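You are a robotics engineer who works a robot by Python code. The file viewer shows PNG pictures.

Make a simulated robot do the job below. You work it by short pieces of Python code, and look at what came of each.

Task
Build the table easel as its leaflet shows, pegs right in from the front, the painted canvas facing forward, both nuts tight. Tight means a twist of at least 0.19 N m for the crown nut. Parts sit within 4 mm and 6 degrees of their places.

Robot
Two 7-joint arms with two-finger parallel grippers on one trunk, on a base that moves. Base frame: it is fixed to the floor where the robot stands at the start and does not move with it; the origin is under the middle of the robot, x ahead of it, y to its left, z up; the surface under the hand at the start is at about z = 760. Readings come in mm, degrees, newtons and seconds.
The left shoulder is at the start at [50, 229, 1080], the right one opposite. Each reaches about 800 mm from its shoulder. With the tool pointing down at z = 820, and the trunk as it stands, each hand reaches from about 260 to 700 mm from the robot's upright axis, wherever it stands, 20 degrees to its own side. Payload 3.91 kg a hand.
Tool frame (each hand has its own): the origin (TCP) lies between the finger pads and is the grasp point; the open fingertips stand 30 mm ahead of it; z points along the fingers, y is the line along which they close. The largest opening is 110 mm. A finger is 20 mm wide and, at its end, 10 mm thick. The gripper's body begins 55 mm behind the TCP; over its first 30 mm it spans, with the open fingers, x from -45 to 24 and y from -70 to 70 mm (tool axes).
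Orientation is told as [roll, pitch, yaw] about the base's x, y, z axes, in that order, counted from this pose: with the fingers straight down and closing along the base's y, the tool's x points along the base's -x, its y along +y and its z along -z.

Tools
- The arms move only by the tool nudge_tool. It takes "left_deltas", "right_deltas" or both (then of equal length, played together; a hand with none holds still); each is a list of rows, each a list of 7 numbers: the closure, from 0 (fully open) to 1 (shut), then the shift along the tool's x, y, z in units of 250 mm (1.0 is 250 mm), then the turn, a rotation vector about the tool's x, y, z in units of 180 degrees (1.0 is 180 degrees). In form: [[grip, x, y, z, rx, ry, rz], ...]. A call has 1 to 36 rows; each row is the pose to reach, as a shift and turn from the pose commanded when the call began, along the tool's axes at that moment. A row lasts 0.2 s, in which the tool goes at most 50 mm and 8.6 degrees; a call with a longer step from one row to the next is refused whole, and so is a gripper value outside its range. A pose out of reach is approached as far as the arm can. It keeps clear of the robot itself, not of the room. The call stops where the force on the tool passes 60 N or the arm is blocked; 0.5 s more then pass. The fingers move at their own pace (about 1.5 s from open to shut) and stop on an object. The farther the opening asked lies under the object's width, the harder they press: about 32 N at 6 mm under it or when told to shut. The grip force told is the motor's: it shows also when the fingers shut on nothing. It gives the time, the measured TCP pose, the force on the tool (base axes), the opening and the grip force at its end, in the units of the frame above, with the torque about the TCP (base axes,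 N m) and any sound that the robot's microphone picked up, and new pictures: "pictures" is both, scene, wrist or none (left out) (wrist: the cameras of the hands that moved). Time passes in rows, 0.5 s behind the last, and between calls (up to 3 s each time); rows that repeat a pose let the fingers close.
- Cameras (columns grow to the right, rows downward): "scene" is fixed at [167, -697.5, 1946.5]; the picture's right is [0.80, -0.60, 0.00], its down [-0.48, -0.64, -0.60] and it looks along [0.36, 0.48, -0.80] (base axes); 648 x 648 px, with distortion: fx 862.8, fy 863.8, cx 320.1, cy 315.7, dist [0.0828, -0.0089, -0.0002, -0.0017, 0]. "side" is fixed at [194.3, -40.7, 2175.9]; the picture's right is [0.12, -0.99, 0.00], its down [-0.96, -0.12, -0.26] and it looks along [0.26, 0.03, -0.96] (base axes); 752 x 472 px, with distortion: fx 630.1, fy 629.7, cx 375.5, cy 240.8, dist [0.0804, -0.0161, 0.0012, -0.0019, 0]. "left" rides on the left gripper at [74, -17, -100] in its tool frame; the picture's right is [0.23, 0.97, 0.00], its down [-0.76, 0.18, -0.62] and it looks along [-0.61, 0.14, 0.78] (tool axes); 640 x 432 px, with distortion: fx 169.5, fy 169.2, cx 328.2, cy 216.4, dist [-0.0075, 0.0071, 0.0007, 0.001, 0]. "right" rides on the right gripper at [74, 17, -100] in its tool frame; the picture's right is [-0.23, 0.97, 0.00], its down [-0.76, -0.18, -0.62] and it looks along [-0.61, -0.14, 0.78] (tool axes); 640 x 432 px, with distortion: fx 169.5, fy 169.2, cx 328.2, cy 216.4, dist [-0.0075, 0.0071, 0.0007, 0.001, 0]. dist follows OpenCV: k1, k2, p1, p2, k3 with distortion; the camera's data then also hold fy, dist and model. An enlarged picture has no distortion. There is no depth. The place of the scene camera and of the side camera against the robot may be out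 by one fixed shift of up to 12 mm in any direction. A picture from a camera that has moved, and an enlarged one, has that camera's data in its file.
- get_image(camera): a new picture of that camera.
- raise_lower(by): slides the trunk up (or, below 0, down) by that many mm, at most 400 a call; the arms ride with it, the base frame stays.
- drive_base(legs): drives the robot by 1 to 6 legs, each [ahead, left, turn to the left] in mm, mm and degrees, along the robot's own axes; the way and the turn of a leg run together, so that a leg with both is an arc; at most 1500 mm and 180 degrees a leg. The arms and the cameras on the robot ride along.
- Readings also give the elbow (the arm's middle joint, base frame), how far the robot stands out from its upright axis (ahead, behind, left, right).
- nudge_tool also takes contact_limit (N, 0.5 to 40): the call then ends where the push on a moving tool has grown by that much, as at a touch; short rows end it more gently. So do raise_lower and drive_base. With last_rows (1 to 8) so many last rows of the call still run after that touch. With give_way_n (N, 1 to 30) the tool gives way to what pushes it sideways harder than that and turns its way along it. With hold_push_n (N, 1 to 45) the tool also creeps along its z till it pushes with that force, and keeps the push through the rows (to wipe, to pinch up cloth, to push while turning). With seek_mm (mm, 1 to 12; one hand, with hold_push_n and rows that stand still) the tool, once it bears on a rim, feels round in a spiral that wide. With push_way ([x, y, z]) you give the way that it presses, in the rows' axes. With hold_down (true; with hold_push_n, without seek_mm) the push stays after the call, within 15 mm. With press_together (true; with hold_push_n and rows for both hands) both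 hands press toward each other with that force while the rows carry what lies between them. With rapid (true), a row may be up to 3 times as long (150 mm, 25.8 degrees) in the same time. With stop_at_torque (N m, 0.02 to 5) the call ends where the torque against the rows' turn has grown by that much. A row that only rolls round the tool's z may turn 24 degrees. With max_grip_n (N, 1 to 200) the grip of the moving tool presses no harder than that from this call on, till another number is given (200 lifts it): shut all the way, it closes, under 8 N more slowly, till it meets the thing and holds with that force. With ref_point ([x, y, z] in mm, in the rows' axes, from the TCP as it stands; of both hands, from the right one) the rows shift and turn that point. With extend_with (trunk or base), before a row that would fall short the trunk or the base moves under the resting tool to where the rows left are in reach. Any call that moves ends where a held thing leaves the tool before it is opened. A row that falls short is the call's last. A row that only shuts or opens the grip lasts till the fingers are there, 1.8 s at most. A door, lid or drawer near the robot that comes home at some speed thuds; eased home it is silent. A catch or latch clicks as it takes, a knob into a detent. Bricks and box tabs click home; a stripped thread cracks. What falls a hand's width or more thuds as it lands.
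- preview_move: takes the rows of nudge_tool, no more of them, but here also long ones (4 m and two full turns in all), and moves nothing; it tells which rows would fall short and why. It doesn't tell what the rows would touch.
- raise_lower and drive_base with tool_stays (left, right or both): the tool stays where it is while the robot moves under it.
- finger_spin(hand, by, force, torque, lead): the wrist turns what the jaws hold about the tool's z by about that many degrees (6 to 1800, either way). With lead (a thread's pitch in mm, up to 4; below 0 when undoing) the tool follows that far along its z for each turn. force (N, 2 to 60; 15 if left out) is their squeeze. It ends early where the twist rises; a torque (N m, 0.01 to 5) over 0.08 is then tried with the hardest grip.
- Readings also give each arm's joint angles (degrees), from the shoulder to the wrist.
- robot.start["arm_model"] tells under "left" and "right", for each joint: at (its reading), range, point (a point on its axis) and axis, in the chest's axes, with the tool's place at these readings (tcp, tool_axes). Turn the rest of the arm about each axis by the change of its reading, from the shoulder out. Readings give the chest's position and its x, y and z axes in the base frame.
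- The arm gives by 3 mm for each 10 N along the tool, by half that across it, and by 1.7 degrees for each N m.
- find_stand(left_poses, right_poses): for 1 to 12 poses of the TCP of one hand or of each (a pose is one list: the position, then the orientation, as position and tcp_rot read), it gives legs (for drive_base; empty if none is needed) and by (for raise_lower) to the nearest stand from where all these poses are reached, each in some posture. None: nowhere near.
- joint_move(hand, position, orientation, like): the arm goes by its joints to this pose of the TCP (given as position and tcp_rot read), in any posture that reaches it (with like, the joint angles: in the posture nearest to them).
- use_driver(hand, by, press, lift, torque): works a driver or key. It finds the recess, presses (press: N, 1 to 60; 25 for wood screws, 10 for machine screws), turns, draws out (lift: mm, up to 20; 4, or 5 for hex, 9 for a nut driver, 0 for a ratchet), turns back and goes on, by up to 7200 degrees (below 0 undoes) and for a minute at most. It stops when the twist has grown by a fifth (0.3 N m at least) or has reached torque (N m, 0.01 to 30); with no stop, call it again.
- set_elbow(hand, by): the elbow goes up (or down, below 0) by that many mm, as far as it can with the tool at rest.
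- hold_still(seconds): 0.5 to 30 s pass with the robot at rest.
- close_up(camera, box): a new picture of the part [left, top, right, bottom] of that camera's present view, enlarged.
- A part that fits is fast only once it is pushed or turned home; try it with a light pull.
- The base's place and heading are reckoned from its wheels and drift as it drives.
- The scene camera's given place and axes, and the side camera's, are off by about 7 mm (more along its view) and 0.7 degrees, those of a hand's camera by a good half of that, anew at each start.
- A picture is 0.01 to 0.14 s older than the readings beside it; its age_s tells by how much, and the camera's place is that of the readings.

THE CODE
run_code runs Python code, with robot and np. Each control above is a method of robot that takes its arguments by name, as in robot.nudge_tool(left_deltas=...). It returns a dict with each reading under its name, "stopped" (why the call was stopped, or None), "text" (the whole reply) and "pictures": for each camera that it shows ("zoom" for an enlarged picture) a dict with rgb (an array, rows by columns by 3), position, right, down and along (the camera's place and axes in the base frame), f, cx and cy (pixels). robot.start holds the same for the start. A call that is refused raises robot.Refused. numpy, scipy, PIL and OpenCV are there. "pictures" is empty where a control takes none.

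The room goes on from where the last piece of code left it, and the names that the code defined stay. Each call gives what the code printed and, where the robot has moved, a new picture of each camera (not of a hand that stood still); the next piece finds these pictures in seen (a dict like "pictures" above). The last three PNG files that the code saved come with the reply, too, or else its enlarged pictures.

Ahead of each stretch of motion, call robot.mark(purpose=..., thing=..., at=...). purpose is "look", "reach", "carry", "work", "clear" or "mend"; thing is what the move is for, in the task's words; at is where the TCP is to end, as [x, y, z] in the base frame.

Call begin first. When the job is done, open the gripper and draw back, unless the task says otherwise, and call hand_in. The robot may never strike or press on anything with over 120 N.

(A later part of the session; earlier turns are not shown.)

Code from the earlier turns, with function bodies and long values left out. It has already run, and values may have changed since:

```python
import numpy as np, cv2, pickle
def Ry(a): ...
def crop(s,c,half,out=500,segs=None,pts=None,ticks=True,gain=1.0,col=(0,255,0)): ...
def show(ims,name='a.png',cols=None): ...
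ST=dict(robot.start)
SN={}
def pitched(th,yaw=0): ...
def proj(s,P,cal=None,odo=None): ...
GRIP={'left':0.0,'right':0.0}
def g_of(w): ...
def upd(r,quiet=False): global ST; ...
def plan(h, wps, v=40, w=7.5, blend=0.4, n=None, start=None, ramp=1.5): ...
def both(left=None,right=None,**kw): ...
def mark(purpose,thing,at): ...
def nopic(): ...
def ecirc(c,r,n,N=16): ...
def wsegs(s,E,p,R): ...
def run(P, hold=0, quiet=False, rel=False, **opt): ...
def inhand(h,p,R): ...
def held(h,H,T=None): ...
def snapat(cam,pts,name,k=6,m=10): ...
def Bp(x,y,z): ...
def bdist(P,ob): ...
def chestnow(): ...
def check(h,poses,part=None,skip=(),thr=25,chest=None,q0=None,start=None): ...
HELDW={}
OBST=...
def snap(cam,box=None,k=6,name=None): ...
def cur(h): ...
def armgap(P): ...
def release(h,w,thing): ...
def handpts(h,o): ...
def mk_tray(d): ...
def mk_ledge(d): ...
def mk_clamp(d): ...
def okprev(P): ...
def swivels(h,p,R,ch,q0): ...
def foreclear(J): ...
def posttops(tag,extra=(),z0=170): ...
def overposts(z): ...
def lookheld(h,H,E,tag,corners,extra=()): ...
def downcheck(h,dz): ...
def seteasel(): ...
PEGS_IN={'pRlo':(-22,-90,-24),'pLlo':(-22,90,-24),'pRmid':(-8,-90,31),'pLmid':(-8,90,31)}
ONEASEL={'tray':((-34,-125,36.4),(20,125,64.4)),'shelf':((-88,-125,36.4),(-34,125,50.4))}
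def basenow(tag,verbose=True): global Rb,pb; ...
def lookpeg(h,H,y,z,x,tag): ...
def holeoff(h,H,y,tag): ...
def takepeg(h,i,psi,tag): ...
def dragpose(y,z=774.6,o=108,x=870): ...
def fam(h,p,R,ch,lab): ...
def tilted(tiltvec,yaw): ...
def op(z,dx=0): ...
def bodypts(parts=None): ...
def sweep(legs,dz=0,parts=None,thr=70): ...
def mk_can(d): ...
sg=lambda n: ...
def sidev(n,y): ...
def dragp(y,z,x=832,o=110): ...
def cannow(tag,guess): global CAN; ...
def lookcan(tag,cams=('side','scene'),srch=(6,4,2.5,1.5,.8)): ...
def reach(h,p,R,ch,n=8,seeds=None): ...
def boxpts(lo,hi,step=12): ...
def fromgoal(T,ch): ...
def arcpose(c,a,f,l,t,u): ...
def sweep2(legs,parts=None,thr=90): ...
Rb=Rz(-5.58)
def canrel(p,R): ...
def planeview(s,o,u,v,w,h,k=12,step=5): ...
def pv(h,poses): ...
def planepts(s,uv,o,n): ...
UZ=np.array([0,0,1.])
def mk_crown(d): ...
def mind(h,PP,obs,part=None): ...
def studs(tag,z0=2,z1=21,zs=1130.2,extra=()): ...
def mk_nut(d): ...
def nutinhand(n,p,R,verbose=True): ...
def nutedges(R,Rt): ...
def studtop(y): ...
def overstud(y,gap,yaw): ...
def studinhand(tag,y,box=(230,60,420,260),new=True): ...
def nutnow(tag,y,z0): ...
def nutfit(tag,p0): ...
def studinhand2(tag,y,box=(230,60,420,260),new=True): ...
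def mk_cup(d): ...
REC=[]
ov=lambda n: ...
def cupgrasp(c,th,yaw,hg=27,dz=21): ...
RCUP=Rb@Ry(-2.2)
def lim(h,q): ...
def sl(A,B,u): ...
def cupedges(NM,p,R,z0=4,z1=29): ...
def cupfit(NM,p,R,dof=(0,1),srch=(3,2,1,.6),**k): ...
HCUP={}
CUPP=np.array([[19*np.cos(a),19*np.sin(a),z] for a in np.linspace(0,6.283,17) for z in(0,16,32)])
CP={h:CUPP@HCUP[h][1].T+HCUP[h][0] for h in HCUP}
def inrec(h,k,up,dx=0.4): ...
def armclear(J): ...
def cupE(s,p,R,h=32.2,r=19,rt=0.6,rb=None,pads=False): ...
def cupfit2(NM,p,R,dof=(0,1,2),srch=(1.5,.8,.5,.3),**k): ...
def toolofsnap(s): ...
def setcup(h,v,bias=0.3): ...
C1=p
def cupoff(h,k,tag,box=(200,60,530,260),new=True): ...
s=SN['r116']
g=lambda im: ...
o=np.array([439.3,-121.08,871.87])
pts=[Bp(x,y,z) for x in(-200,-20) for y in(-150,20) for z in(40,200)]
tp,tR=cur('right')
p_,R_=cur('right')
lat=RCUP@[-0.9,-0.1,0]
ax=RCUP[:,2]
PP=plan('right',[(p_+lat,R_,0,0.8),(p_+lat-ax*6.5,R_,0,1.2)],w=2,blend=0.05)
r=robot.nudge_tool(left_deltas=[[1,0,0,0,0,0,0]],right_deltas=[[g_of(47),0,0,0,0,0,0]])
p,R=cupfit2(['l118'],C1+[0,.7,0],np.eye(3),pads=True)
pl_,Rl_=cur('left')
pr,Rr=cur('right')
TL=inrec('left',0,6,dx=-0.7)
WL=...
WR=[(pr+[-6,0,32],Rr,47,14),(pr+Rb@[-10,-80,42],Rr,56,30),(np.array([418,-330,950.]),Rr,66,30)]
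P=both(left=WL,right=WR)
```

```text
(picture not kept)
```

```python
snap('right',(220,60,630,260),6,'r118')
WR=[(pr+[-6,0,32],Rr,47,14),(pr+Rb@[-10,-80,42],Rr,56,30),(np.array([420,-310,950.]),Rr,66,36),(np.array([440,-440,950.]),Rr,80,30)]
P=both(left=WL,right=WR); check('right',P['right'],thr=25); okprev(P)
mark('carry','cups',TL[0]); run(P)
v=cupoff('left',0,'119',box=(20,40,440,260))
```

```text
right 21 rows; ik margin 4 err 0.1 q [  69.   94. -102.  123. -128.   46. -130.] el [ 140. -561. 1273.] {'fing/cupR': (4, 2), 'fing/shelf': (5, 0), 'fing/cupM': (7, 0), 'fing/tray': (16, 0), 'fing/pRhi': (18, 2), 'fing/ledge': (19, 9), 'fing/lip': (19, 9), 'body/canvasOn': (22, 0)}
t 524.8 stopped: None
 l p [443.2   5.6 927.1] rpy [ -0.2 -22.9  -5.3] F [-0.4, 0.3, -0.3] T [0.0, -0.01, 0.04] open 37.2 g 18.8 q [70, 21, -108, 120, -142, 83, -77] el [433, 294, 1175]
 r p [ 440.9 -443.3  947.8] rpy [ -0.2 -21.6  -5.5] F [0.3, -0.4, -0.1] T [0.03, -0.02, -0.03] open 87.9 g 0.0 q [46, 94, -80, 123, -127, 45, -129] el [141, -564, 1280]
 chest [99.0, -22.7, 1275.4] {"left joints allow a turn about the tool's z of": [130.0, -280.0], "right joints allow a turn about the tool's z of": [300.0, -40.0], 'stops so far': 1}
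 left rows 21 miss [ 2.5  1.3 -1.5] rot [ 0.  -0.3  0.3]
 right rows 21 miss [ 0.9 -3.3 -2.2] rot [-0.1  0.4  0.2]
by readings [-1.64 -1.47 -4.68]
fit p [451.62   4.63 877.67] eul [ 0.04 -2.41 -5.31] {'l119': (70, 0.01)}
cup in hand [11.33  0.04 49.16] was [11.23  0.05 49.21]
fit p [450.53   2.43 872.34] eul [ 0.   -2.2  -5.52] {'l119': (351, 0.03)}
hand camera: recess minus cup [-1.08 -2.3  -5.3 ]
at 525 s; pictures: scene, right, left, side, a.png
```

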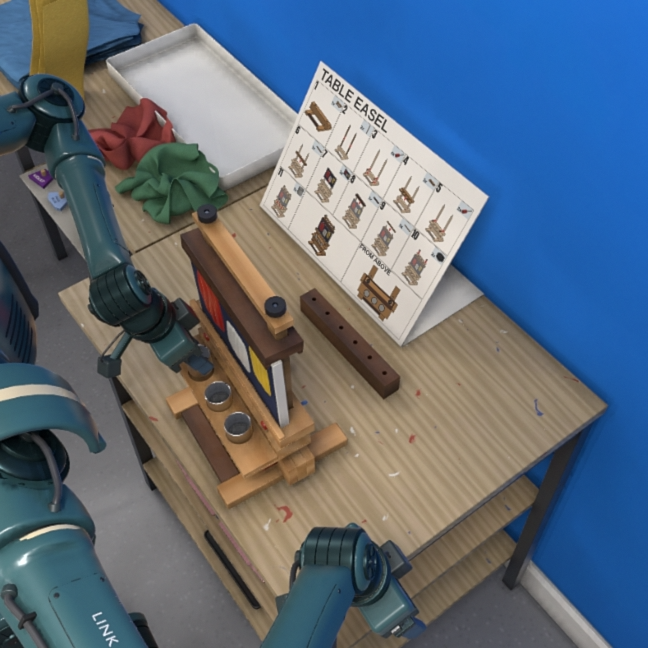

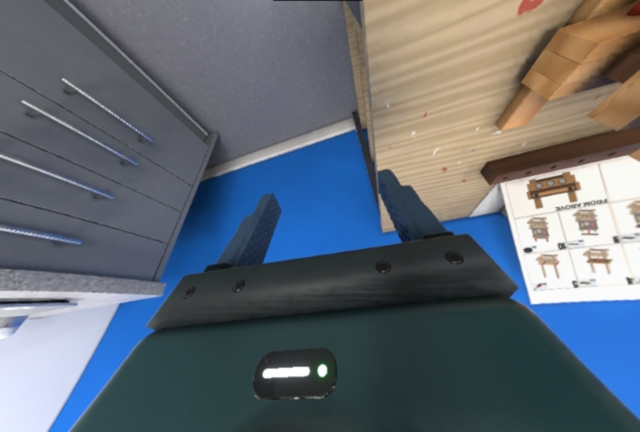

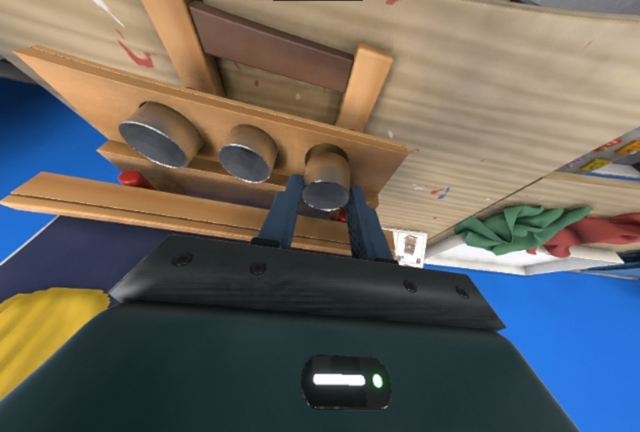

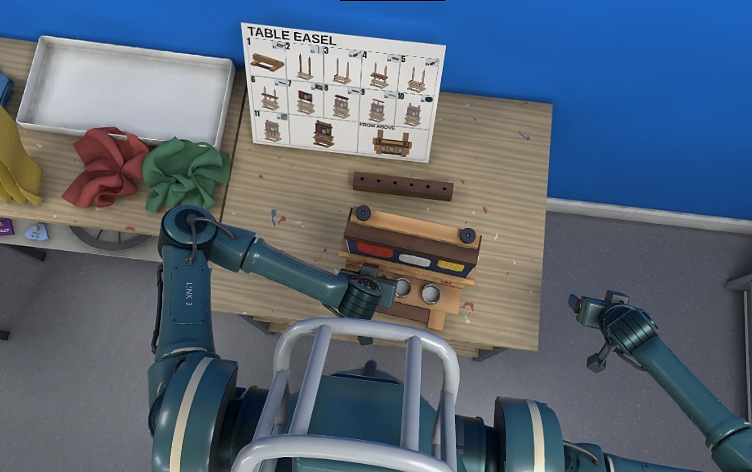

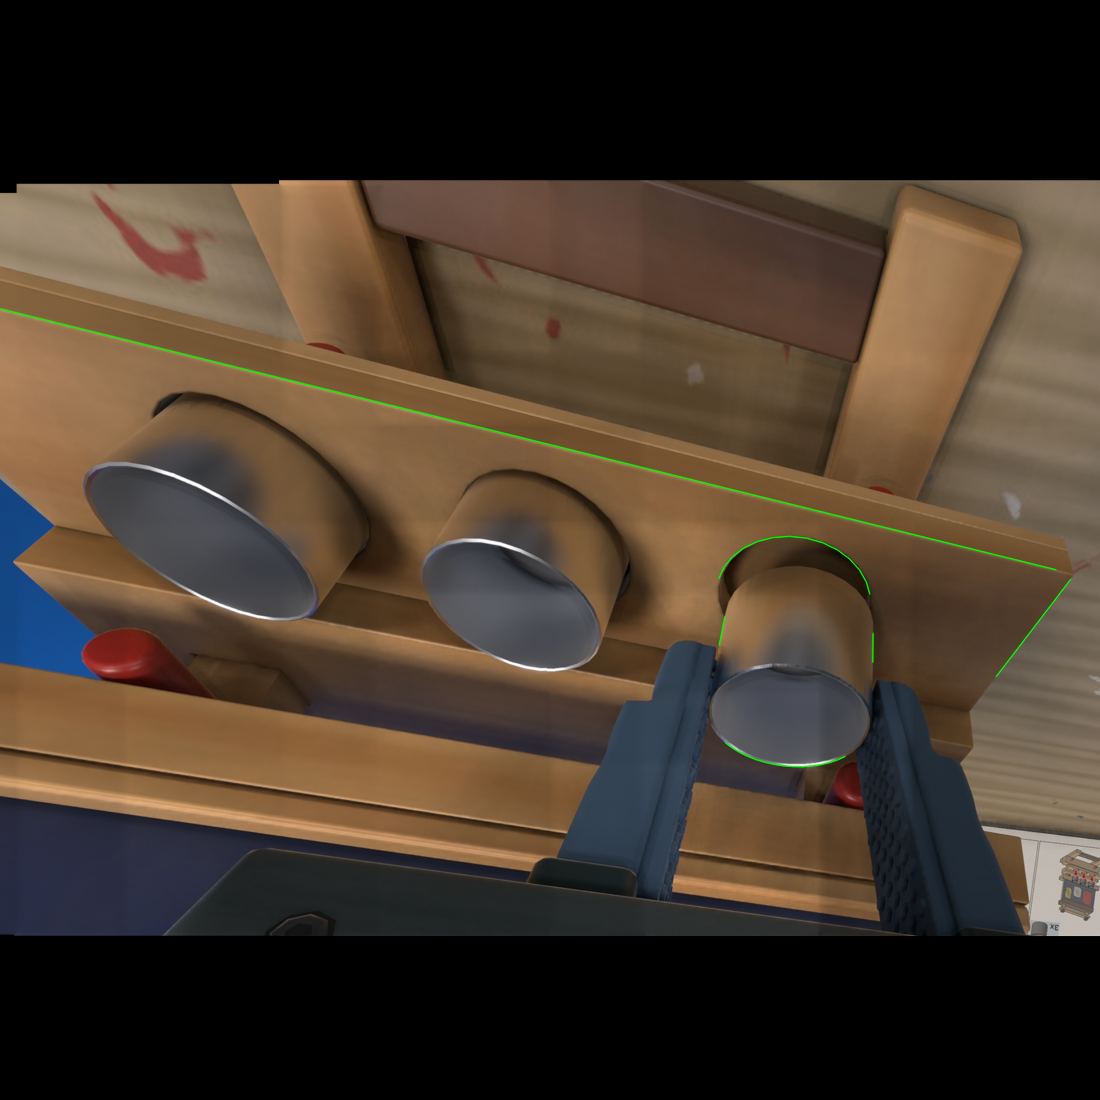

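```python
def gauge(n):
    out=[]
    for k in(1,2):
        p,R=cupfit2([n],REC[k]+[-0.5,-1,-9.5],RCUP,srch=(3,2,1.2,.8,.5,.3)); out.append(p+REC[0]-REC[k])
    pc,Rc=cupfit2([n],*held('left',HCUP['left']),pads=True,srch=(2,1.2,.8,.5,.3))
    print('seated place minus cup:',[(RCUP.T@(o-pc)).round(2) for o in out]); return [RCUP.T@(o-pc) for o in out]
gg=gauge('l119')
p_,R_=cur('left'); ax=RCUP[:,2]; lat=RCUP@[-0.9,-1.9,0]
mark('carry','cups',p_+lat-ax*14); run({'left':plan('left',[(p_+lat-ax*3.5,R_,0,1.5)],w=2)},rel=True,quiet=True)
v=cupoff('left',0,'120',box=(20,40,440,260)); gg=gauge('l120')
```

```text
fit p [444.23 -59.7  863.55] eul [ 0.   -2.2  -5.58] {'l119': (139, 0.03)}
fit p [ 438.88 -120.74  863.42] eul [ 0.   -2.2  -5.58] {'l119': (142, 0.05)}
fit p [451.62   4.63 877.67] eul [ 0.04 -2.41 -5.31] {'l119': (70, 0.01)}
seated place minus cup: [array([ -1.59,  -2.81, -14.07]), array([ -0.97,  -2.1 , -14.17])]
by readings [ 1.12 -0.42 -1.09]
fit p [448.92   3.84 873.97] eul [ 0.05 -2.46 -5.38] {'l120': (70, 0.01)}
cup in hand [11.33  0.04 49.17] was [11.23  0.05 49.21]
fit p [449.23   2.83 872.97] eul [ 0.   -2.2  -5.59] {'l120': (335, 0.04)}
hand camera: recess minus cup [ 0.37 -0.98 -1.02]
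fit p [443.46 -58.86 863.51] eul [ 0.   -2.2  -5.58] {'l120': (139, 0.03)}
fit p [ 438.1  -119.93  863.36] eul [ 0.   -2.2  -5.58] {'l120': (142, 0.04)}
fit p [448.92   3.84 873.97] eul [ 0.05 -2.46 -5.38] {'l120': (70, 0.01)}
seated place minus cup: [array([  0.32,  -1.  , -10.49]), array([  0.92,  -0.32, -10.6 ])]
at 526 s; pictures: scene, right, left, side, a.png
```

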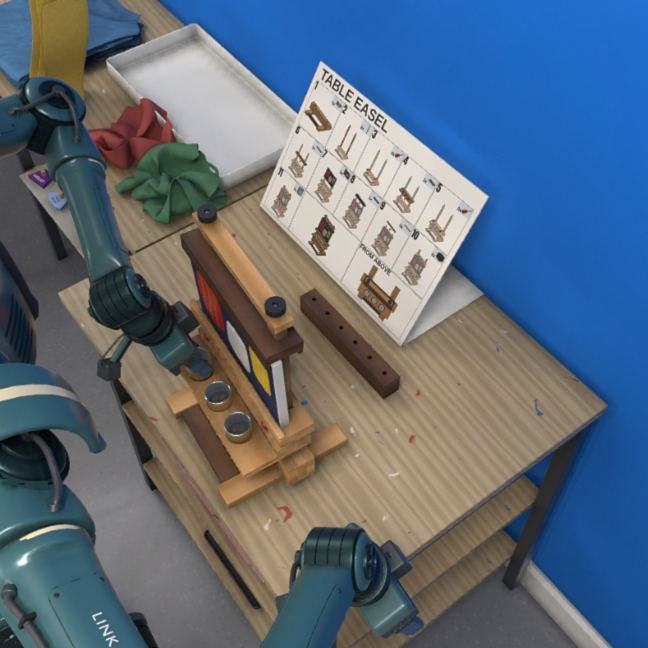

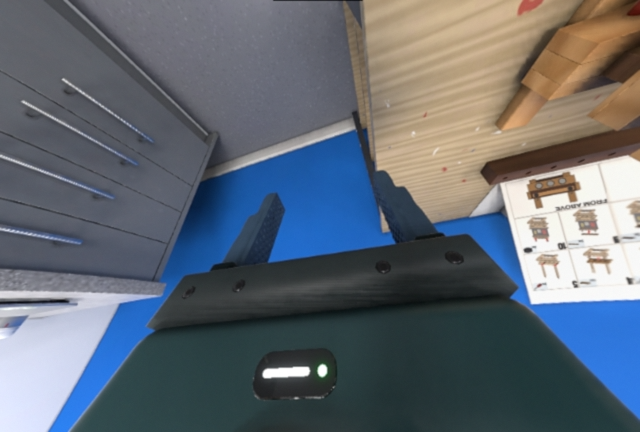

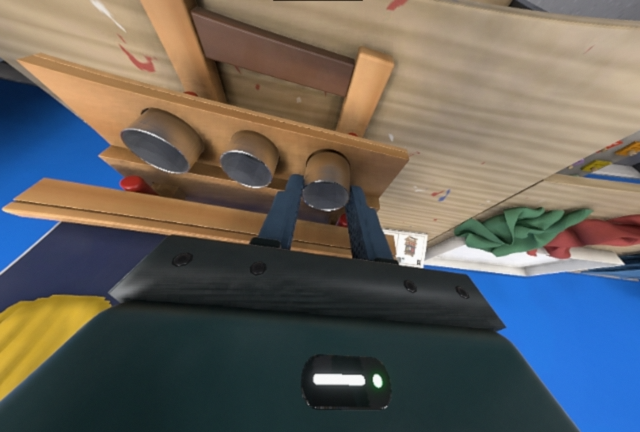

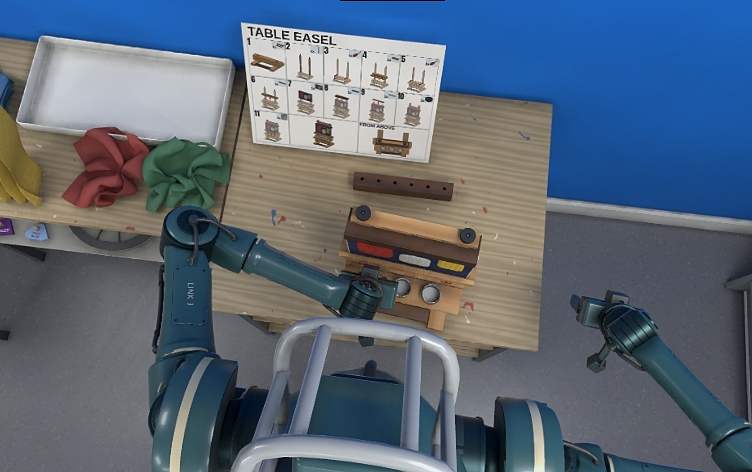

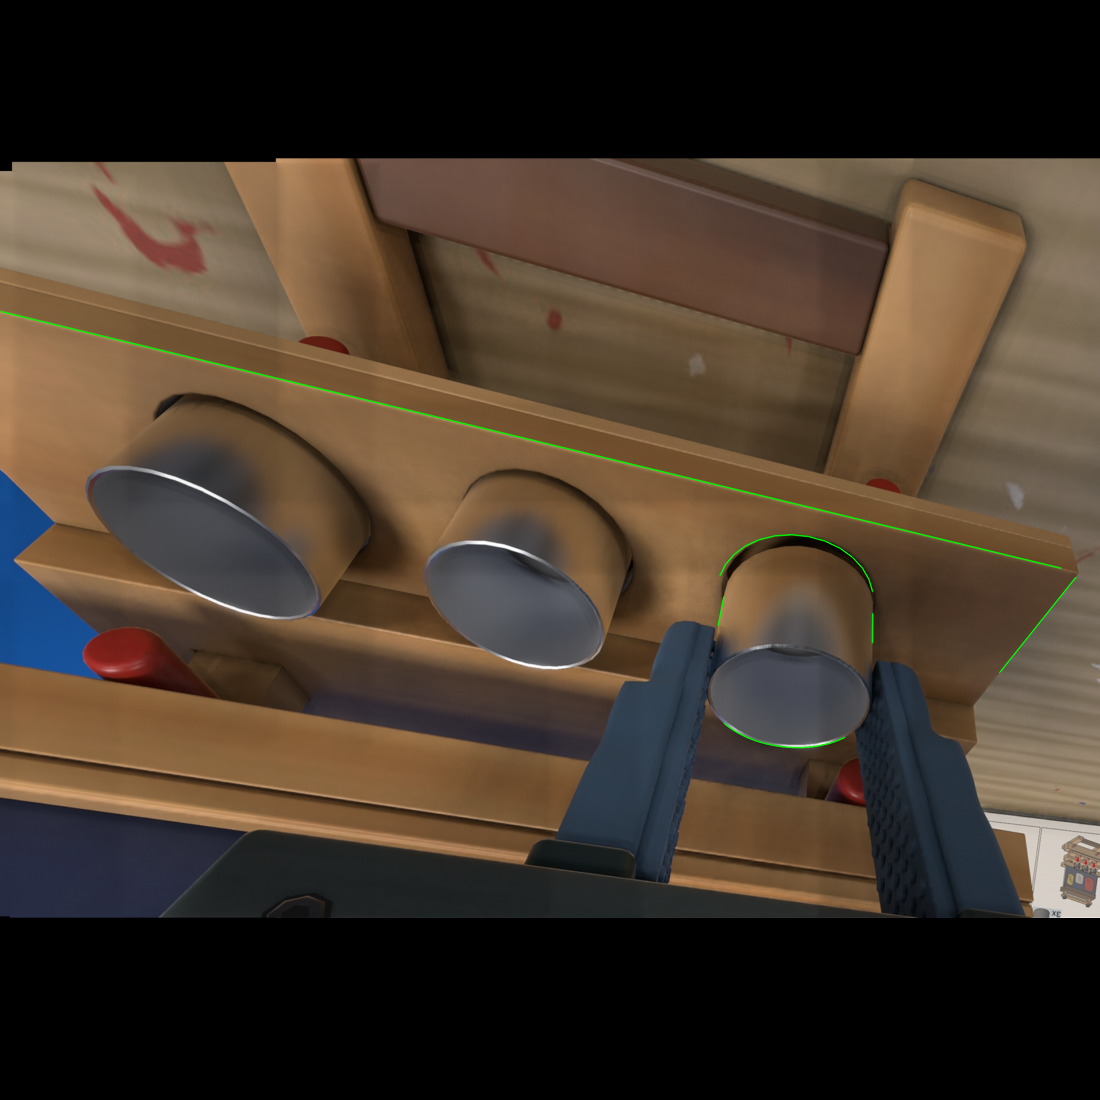

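```python
p_,R_=cur('left'); lat=RCUP@[0.5,-0.7,0]
PP=plan('left',[(p_+lat-ax*1.5,R_,0,1.2),(p_+lat-ax*8,R_,0,2),(p_+lat-ax*11.8,R_,0,1.2)],w=2,blend=0.05)
mark('carry','cups',p_+lat-ax*10.5); run({'left':PP},rel=True,contact_limit=3.5)
snap('left',(20,40,440,260),6,'l121'); gg=gauge('l121')
show([crop(SN['l121'],REC[1],135,1100,ticks=False)],'a.png')
```

```text
t 528.5 stopped: None
 l p [441.3   4.7 913.2] rpy [ -0.2 -23.   -5.4] F [0.3, 0.5, 2.0] T [0.0, -0.04, 0.01] open 37.2 g 18.7 q [69, 20, -109, 118, -144, 82, -76] el [430, 291, 1163]
 r p [ 440.8 -443.3  947.9] rpy [ -0.2 -21.6  -5.5] F [0.4, 0.4, -0.1] T [-0.03, 0.01, 0.03] open 79.4 g 0.0 q [46, 94, -80, 123, -127, 45, -129] el [141, -564, 1280]
 chest [98.9, -22.7, 1275.4] {"left joints allow a turn about the tool's z of": [130.0, -280.0], 'stops so far': 1}
 left rows 10 miss [0.1 0.7 1.3] rot [-0.  -0.1  0. ]
fit p [443.58 -59.45 862.85] eul [ 0.   -2.2  -5.58] {'l121': (141, 0.04)}
fit p [ 438.28 -120.62  863.39] eul [ 0.   -2.2  -5.58] {'l121': (142, 0.05)}
fit p [449.77   2.7  862.46] eul [ 0.07 -2.58 -5.37] {'l121': (70, 0.04)}
seated place minus cup: [array([-0.05, -0.52,  0.4 ]), array([0.66, 0.06, 0.97])]
at 529 s; pictures: scene, left, side, a.png
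```

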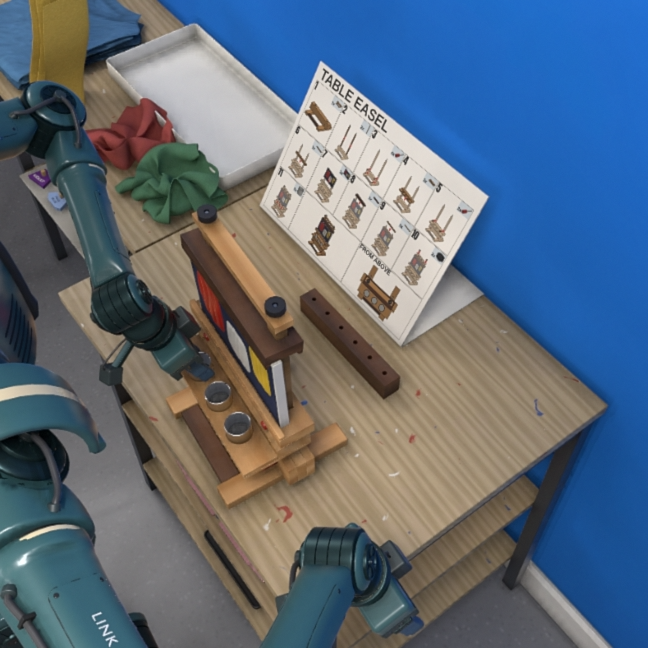

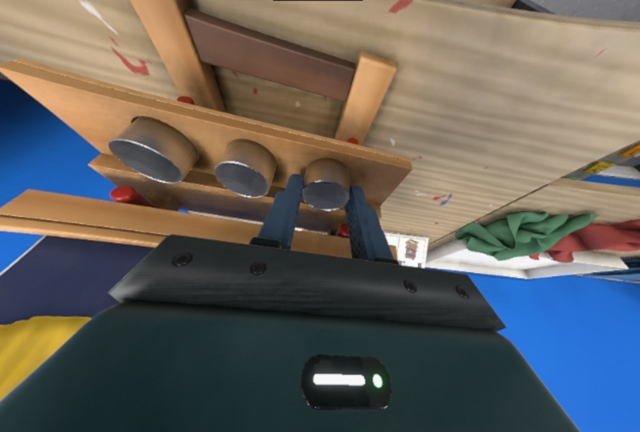

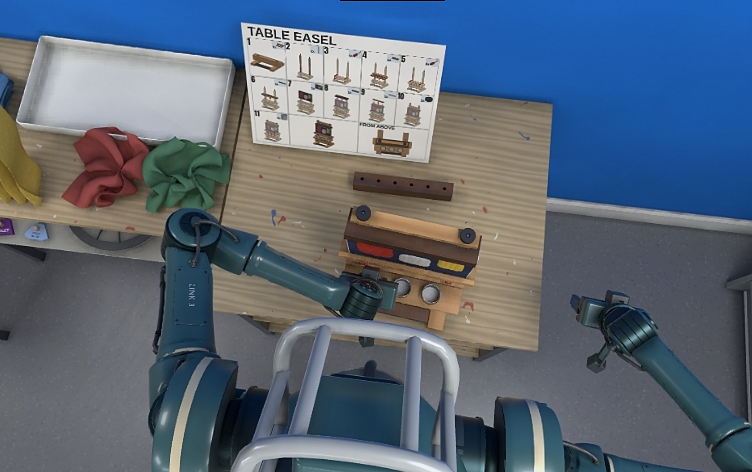

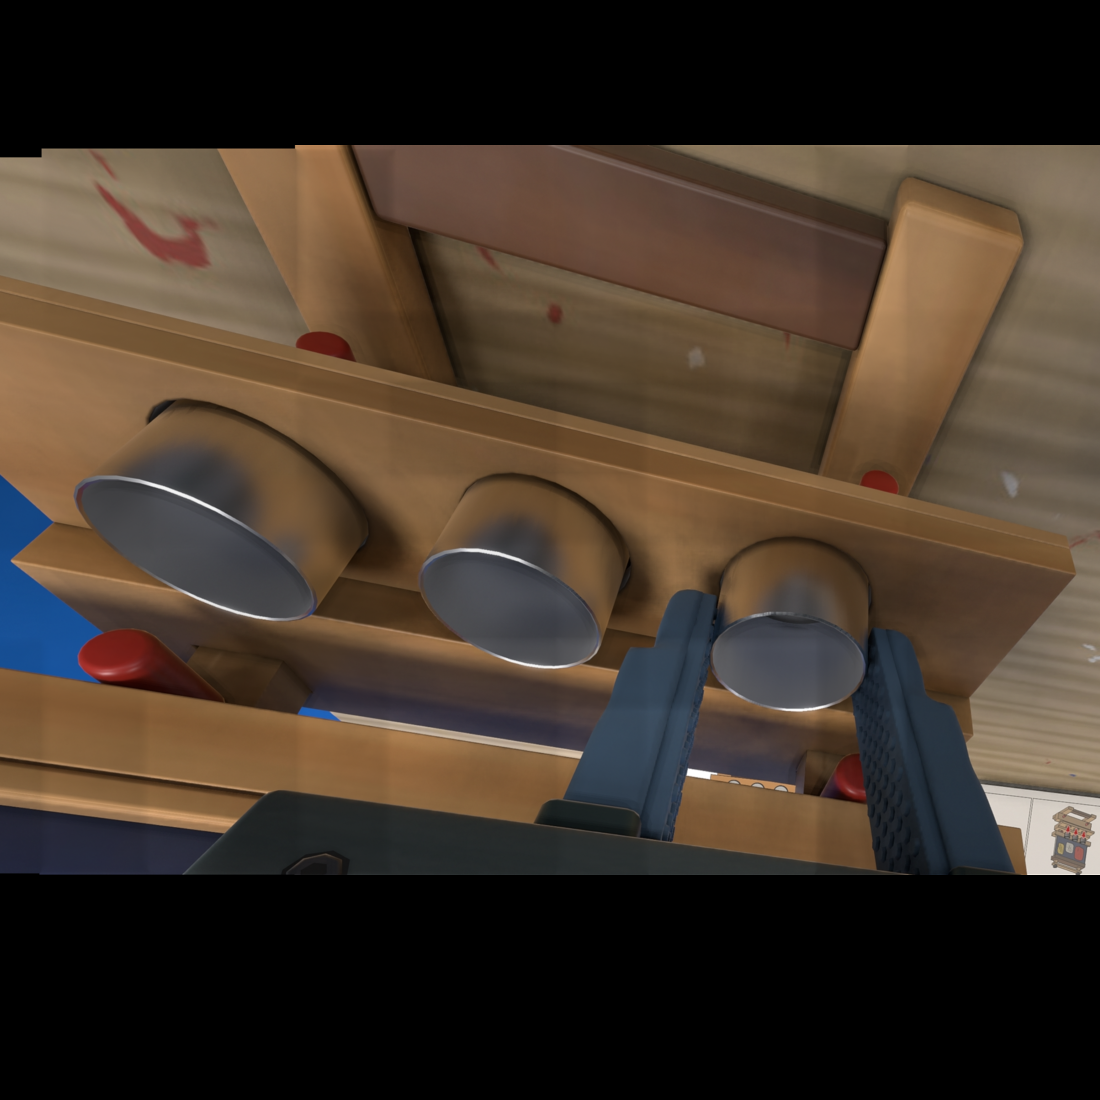

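```python
release('left',47,'cups'); ONEASEL['cupL']=((-80,43,38),(-42,81,71)); seteasel()
print(PEGS_IN)
snap('left',(20,40,440,260),6,'l122')
pts=[Bp(x,y,z) for x in(-95,60) for y in(-135,135) for z in(-60,120)]
snapat('scene',pts,'sc122'); snapat('side',pts,'sd122')
snap('right',(440,0,640,170),6,'r122')
# head faces of the four pegs that the hand cameras see
def headfit(NM,y,z,x0):
    Rh=Rb@Ry(-90); E=ecirc((0,0,-0.8),6.6,UZ,24)
    return E,Bp(x0,y,z),Rh
ims=[]
for n,y,z,x0 in(('l122',-90,86,-34),('r118',90,86,-34),('l122',-90,-24,-48),('l122',90,-24,-48),('sc122',-90,86,-34),('sc122',90,86,-34)):
    E,p,R=headfit(n,y,z,x0); ims.append(crop(SN[n],p,22,350,wsegs(SN[n],E+ecirc((0,0,-26),7,UZ,24),p,R),ticks=False))
show(ims,'a.png',3)
show([planeview(SN['sc122'],Bp(0,-90,31),Rb[:,0],UZ,70,75,k=6,step=10),planeview(SN['r122'],Bp(0,-90,31),Rb[:,0],UZ,70,75,k=6,step=10)],'b.png',2)
```

```text
released left 47.2 [0.2, -0.4, 0.7] []
{'pRlo': (-22, -90, -24), 'pLlo': (-22, 90, -24), 'pRmid': (-8, -90, 31), 'pLmid': (-8, 90, 31), 'pRhi': (-8, -90, 86), 'pLhi': (-8, 90, 86)}
at 529 s; pictures: scene, left, side, a.png, b.png
```

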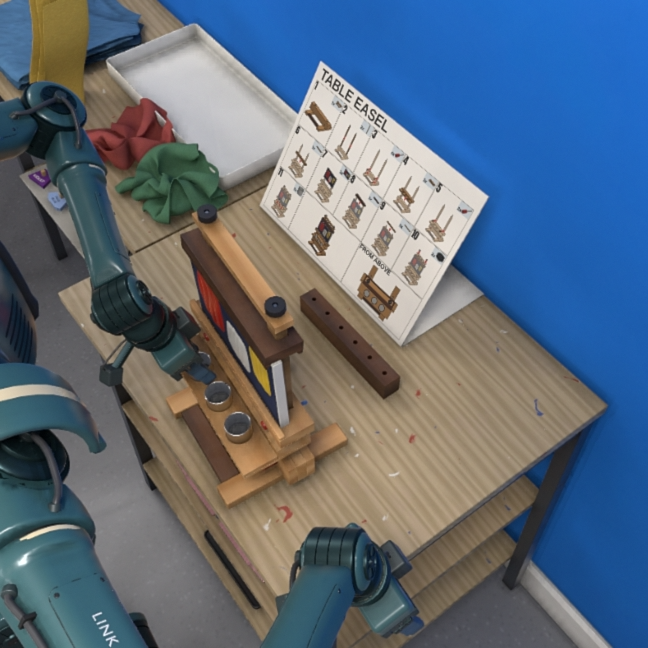

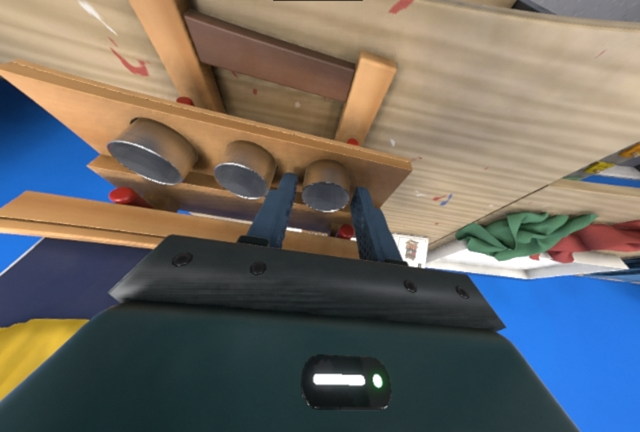

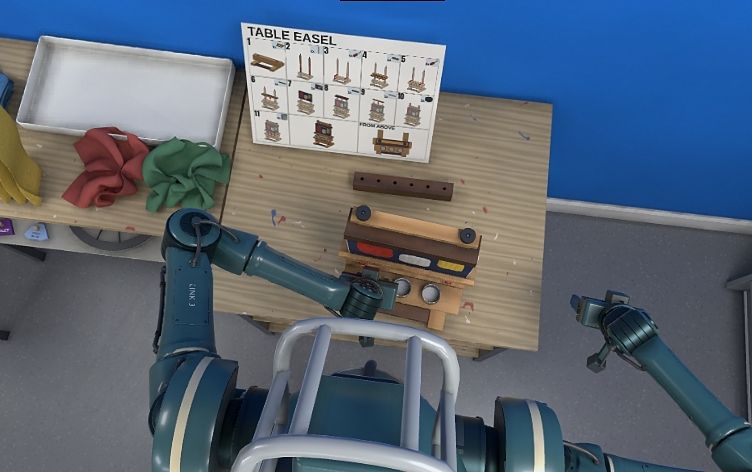

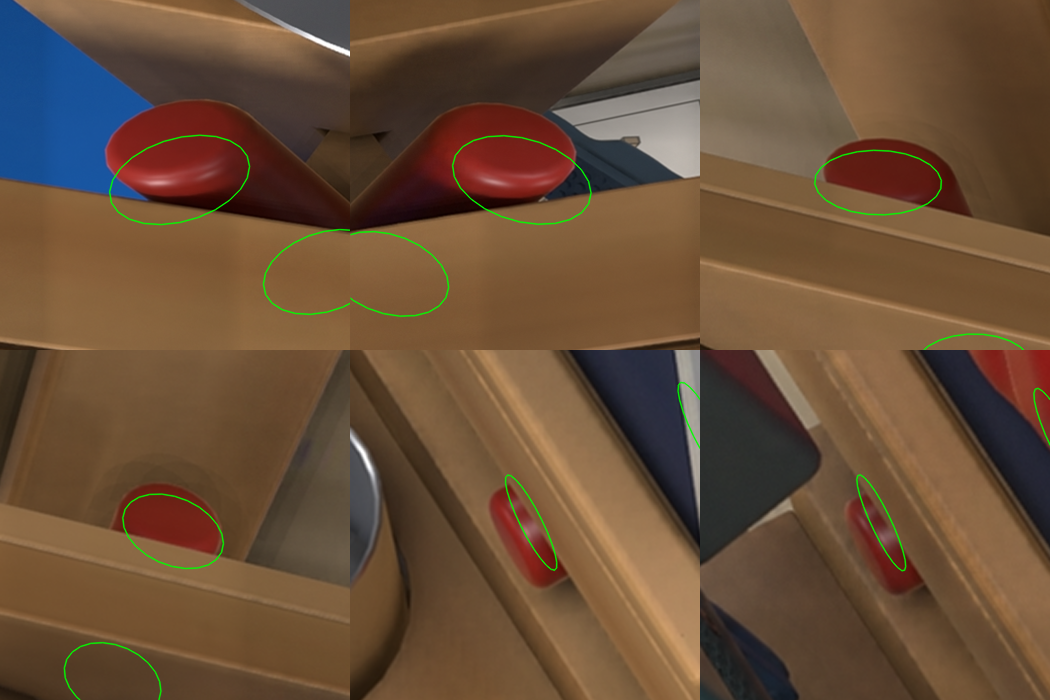

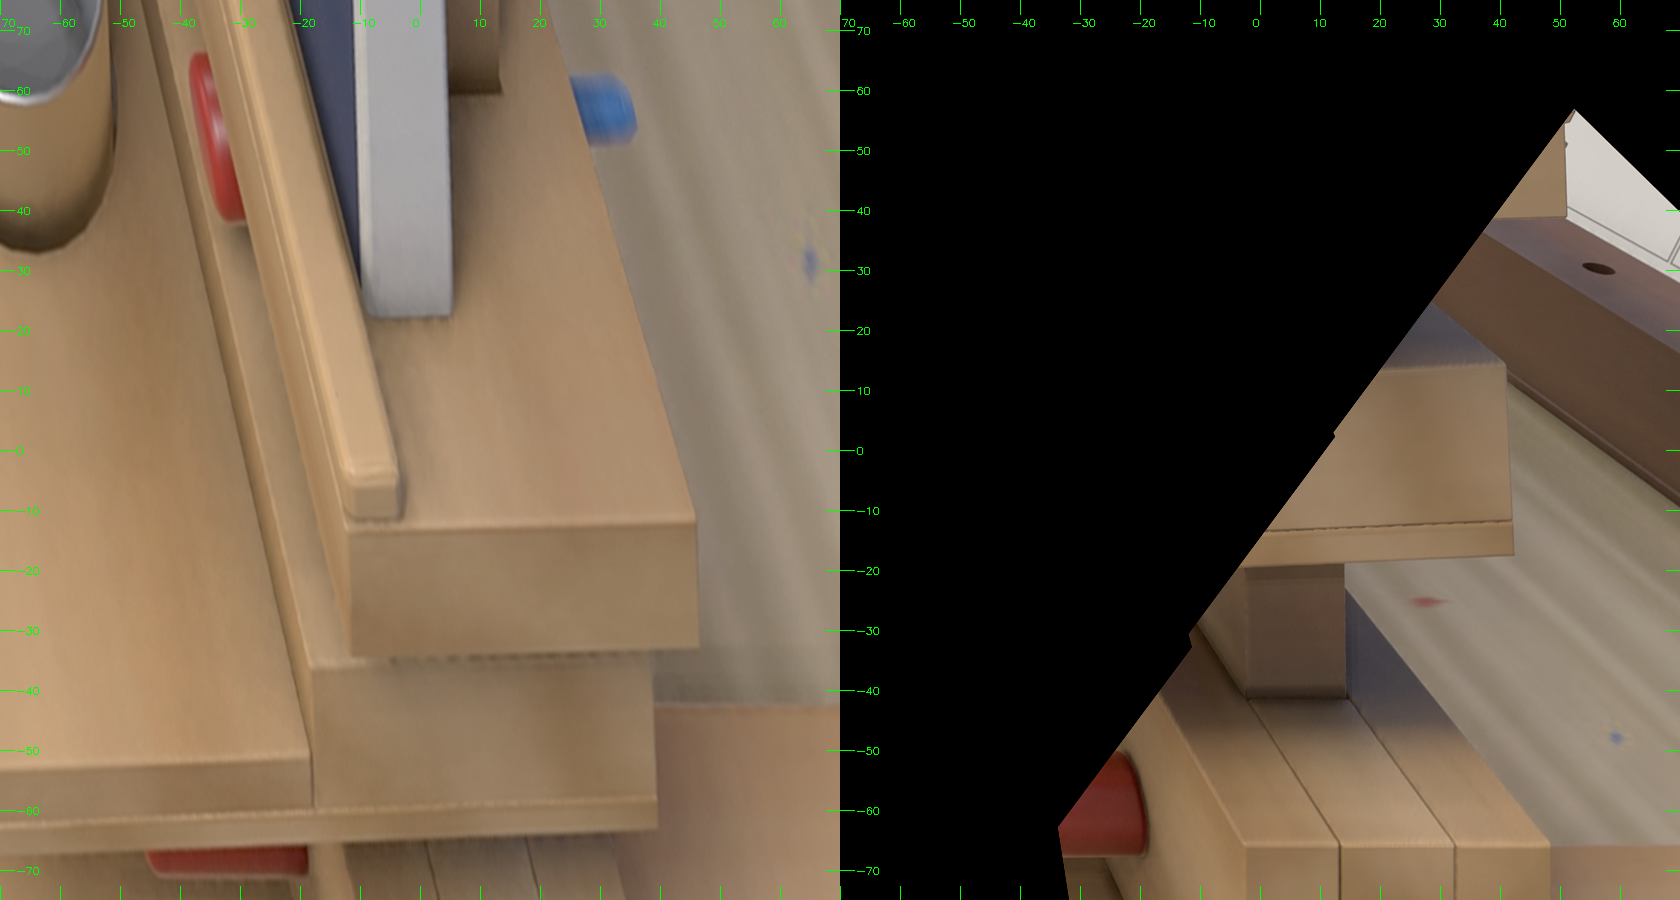

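```python
def has(n,P_):
    s=SN[n]; uv=np.ravel(proj(s,P_)); return 25<uv[0]<s.rgb.shape[1]-25 and 25<uv[1]<s.rgb.shape[0]-25
L=[n for n in SN if n.startswith('sc') and SN[n].rgb.size>1000 and has(n,Bp(38,-90,86))]; print([(n,SN[n].st['t']) for n in L])
sel=[n for n in L if SN[n].st['t']>150]; sel=[sel[0],sel[len(sel)//4]]+[n for n in('sc74','sc79','sc108','sc122') if n in L]
ims=[]
for n in sel:
    im=planeview(SN[n],Bp(0,-90,86),Rb[:,0],UZ,48,16,k=7); cv2.putText(im,n+' t=%d'%SN[n].st['t'],(250,60),0,.7,(255,255,255),2); ims.append(im)
show(ims,'a.png',2)
ims=[]
for n in('sd74','sd79','sd108'):
    for y in(90,-90):
        im=planeview(SN[n],Bp(-34,y,85),-Rb[:,1],Rb[:,0],16,12,k=14,step=2); cv2.putText(im,n,(250,60),0,.7,(255,255,255),2); ims.append(im)
show(ims,'b.png',2)
```

```text
[('sc0', 0.0), ('scF', 0.0), ('sc1', 3.5), ('sc2', 7.7), ('sc4', 13.4), ('sc5', 16.7), ('sc6', 27.0), ('sc7', 29.4), ('sc8', 31.2), ('sc10b', 41.8), ('sc11', 46.6), ('sc12', 48.4), ('sc13', 50.4), ('sc14', 56.6), ('sc15a', 58.2), ('sc15b', 60.1), ('sc17', 69.6), ('sc18a', 71.2), ('sc18b', 73.3), ('sc20', 76.5), ('sc21', 82.6), ('sc22a', 84.5), ('sc22b', 86.4), ('sc23', 87.9), ('sc29', 122.8), ('sc29b', 122.8), ('sc30', 128.5), ('sc31a', 130.4), ('sc31b', 132.4), ('sc32', 133.5), ('sc33', 143.1), ('sc34', 148.5), ('sc35a', 150.0), ('sc35b', 152.1), ('sc36', 157.3), ('sc39', 175.2), ('sc41', 188.3), ('sc74', 229.6), ('sc79', 238.0), ('sc82', 247.4), ('sc83', 250.1), ('sc85', 255.5), ('sc122', 529.1)]
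at 529 s; pictures: a.png, b.png
```

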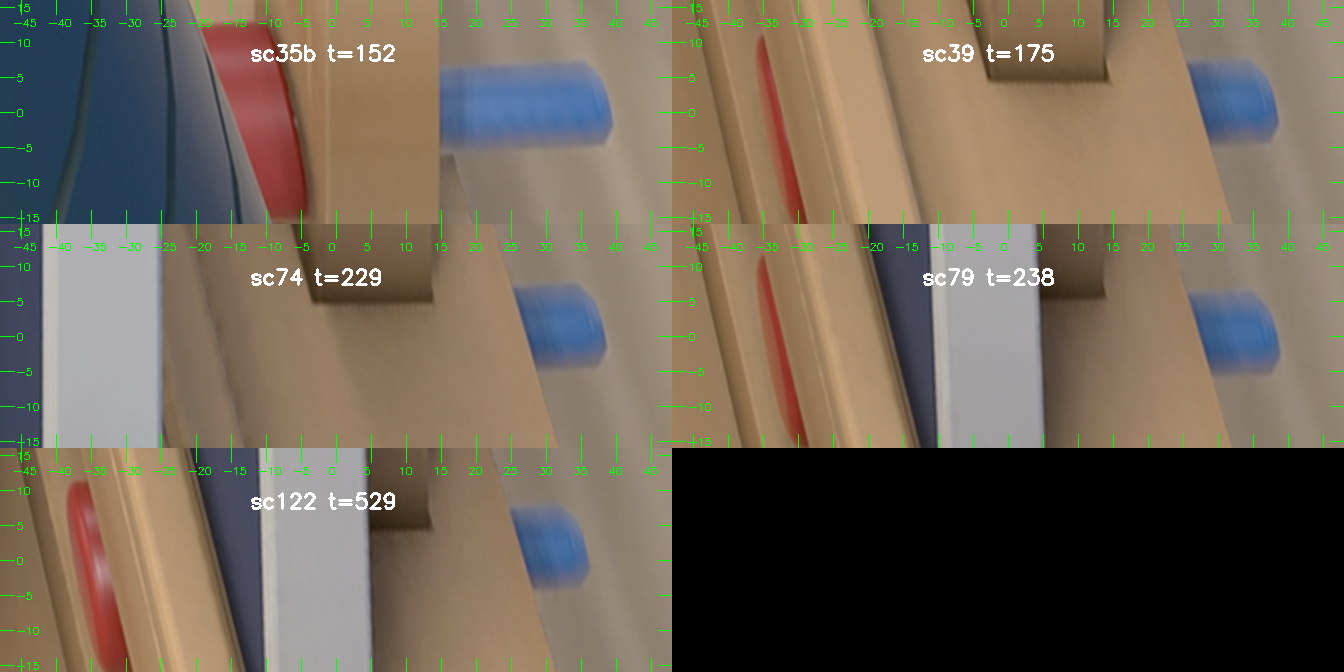

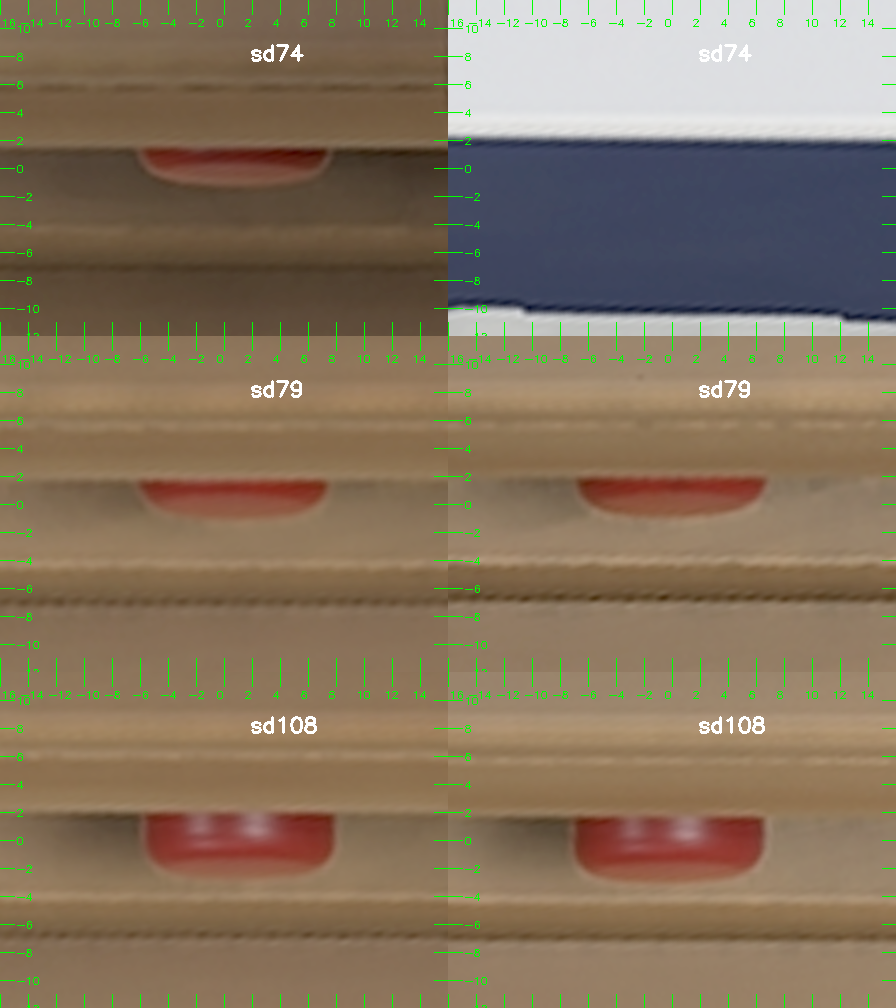

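```python
ims=[]
for y,names in((-90,('r79','r105','r106','r108','l103','l104','l106','l105')),(90,('l94','l96','l97','l98'))):
    for n in names:
        if not has(n,Bp(30,y,31)): print(n,'no'); continue
        if n[0]=='r': im=planeview(SN[n],Bp(10,y,31),Rb[:,0],UZ,40,16,k=6)
        else: im=planeview(SN[n],Bp(10,y,31),Rb[:,0],Rb[:,1],40,16,k=6)
        cv2.putText(im,'%s y=%d t=%d'%(n,y,SN[n].st['t']),(150,60),0,.6,(255,255,255),2); ims.append(im)
show(ims,'a.png',3)
ims=[]
for n in('sd108','sd116','sd122'):
    im=planeview(SN[n],Bp(-34,-90,85),-Rb[:,1],Rb[:,0],16,12,k=14,step=2); cv2.putText(im,n,(250,60),0,.7,(255,255,255),2); ims.append(im)
show(ims,'b.png',3)
```

```text
l106 no
l97 no
l98 no
at 529 s; pictures: a.png, b.png
```

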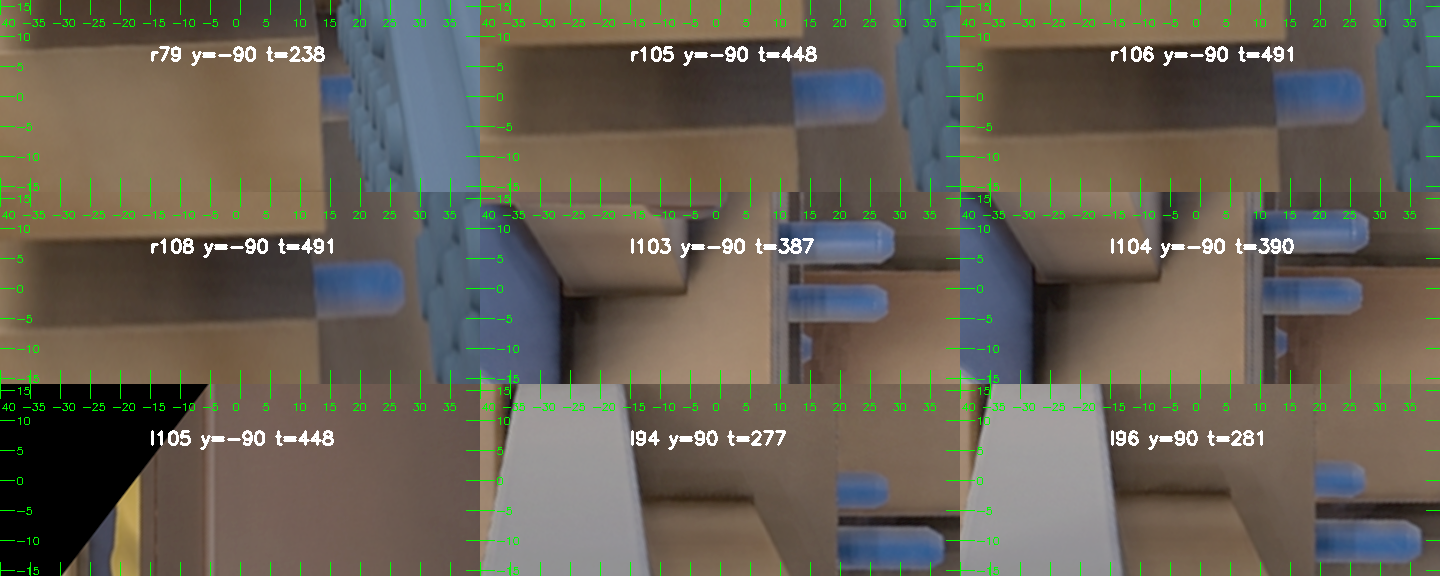

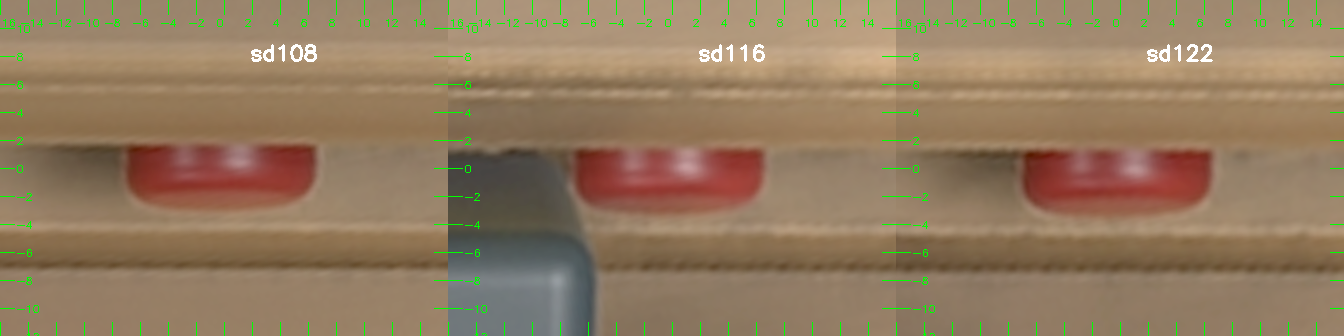

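```python
ch=chestnow(); TH2=30
def pegpush(y,x,z=82.5):
    R=pitched(TH2,-5.58); return Bp(x,y,z)-R@[-10,0,30],R
for h,y,q0 in(('left',95,[69,25,-109,118,-144,82,-76]),('left',-95,[72,-5,-110,100,-137,83,-72]),('right',-95,[50,40,-88,128,-150,90,-87])):
    T=pegpush(y,-35); sw=swivels(h,T[0],T[1],ch,np.array(q0,float))
    print(h,y,T[0].round(),[(o[2][3].round().astype(int).tolist(),round(armclear(o[2])),round(o[3])) for o in sw[::max(1,len(sw)//6)]])
    print('   ',{kk:sorted((float(round(bdist(T[0]+vv@T[1].T,ob).min(),1)),on) for on,ob in OBST.items())[:4] for kk,vv in handpts(h,0).items()})
nopic()
```

```text
left 95 [455.  36. 928.] [([352, 345, 1082], 64, 1), ([378, 345, 1113], 64, 6), ([402, 338, 1146], 63, 9), ([424, 325, 1182], 61, 13), ([448, 293, 1239], 56, 17), ([457, 262, 1277], 54, 14), ([460, 225, 1312], 54, 7)]
    {'fing': [(1.0, 'pLhi'), (2.9, 'cupL'), (6.2, 'ledge'), (6.2, 'lip')], 'body': [(20.2, 'canvasOn'), (39.2, 'postL'), (53.5, 'lip'), (55.1, 'clampOn')], 'cam': [(119.0, 'cupL'), (122.6, 'canvasOn'), (127.1, 'clampOn'), (127.1, 'shelf')]}
left -95 [ 436. -153.  928.] [([378, 153, 1069], 59, 2), ([391, 152, 1085], 50, 6), ([403, 150, 1102], 41, 10), ([414, 147, 1120], 33, 14), ([423, 142, 1138], 29, 15), ([436, 129, 1178], 31, 12), ([440, 120, 1197], 32, 11), ([441, 111, 1217], 34, 9), ([441, 101, 1237], 39, 7), ([438, 90, 1256], 47, 4), ([434, 78, 1274], 52, 2)]
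    {'fing': [(1.0, 'pRhi'), (2.9, 'cupR'), (6.2, 'ledge'), (6.2, 'lip')], 'body': [(20.2, 'canvasOn'), (39.2, 'postR'), (53.5, 'lip'), (55.1, 'clampOn')], 'cam': [(122.6, 'canvasOn'), (123.1, 'cupR'), (127.1, 'clampOn'), (127.1, 'shelf')]}
right -95 [ 436. -153.  928.] [([334, -444, 1119], 62, 2), ([358, -439, 1147], 60, 5), ([382, -430, 1178], 56, 8), ([414, -403, 1227], 50, 12), ([431, -376, 1262], 47, 12), ([444, -340, 1296], 46, 4)]
    {'fing': [(1.0, 'pRhi'), (2.9, 'cupR'), (6.2, 'ledge'), (6.2, 'lip')], 'body': [(20.2, 'canvasOn'), (39.2, 'postR'), (53.5, 'lip'), (55.1, 'clampOn')], 'cam': [(119.0, 'cupR'), (122.6, 'canvasOn'), (127.1, 'clampOn'), (127.1, 'shelf')]}
at 529 s; pictures: z.png
```

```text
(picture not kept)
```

```python
pl_,Rl_=cur('left'); Tp=pegpush(-97,-43,83.5); Tm=pegpush(-70,-56,108)
W=[(pl_+[-6,0,30],Rl_,47,14),(pegpush(25,-58,110)[0],sl(Rl_,Tp[1],.6),30,24),(Tm[0],Tm[1],0,26),(pegpush(-97,-50,98)[0],Tp[1],0,14),(Tp[0],Tp[1],0,6)]
PL=plan('left',W,w=3); check('left',PL,thr=22); okprev({'left':PL}); armgap({'left':PL})
print(mind('left',PL,('cupL','cupM','cupR'))); print(mind('left',PL,('ledge','lip','canvasOn')))
nopic()
```

```text
left 14 rows; ik margin 13 err 0.0 q [  67.  -10. -107.   96. -143.   90.  -71.] el [ 427.  135. 1151.] {'fing/cupL': (4, 0), 'fing/cupR': (5, 13), 'fing/shelf': (7, 0), 'fing/cupM': (8, 1), 'fing/pRhi': (9, 13), 'fing/ledge': (12, 12), 'fing/lip': (12, 12), 'fing/tray': (16, 0), 'fing/pLhi': (18, 1)}
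arm gap 152 at 9
[ 4.  4. 14. 23. 28. 28. 28. 27. 24. 20. 15. 10.  6.  5.]
[24. 23. 22. 24. 25. 24. 24. 23. 21. 18. 15. 13. 12. 13.]
at 529 s; pictures: scene, side, z.png
```

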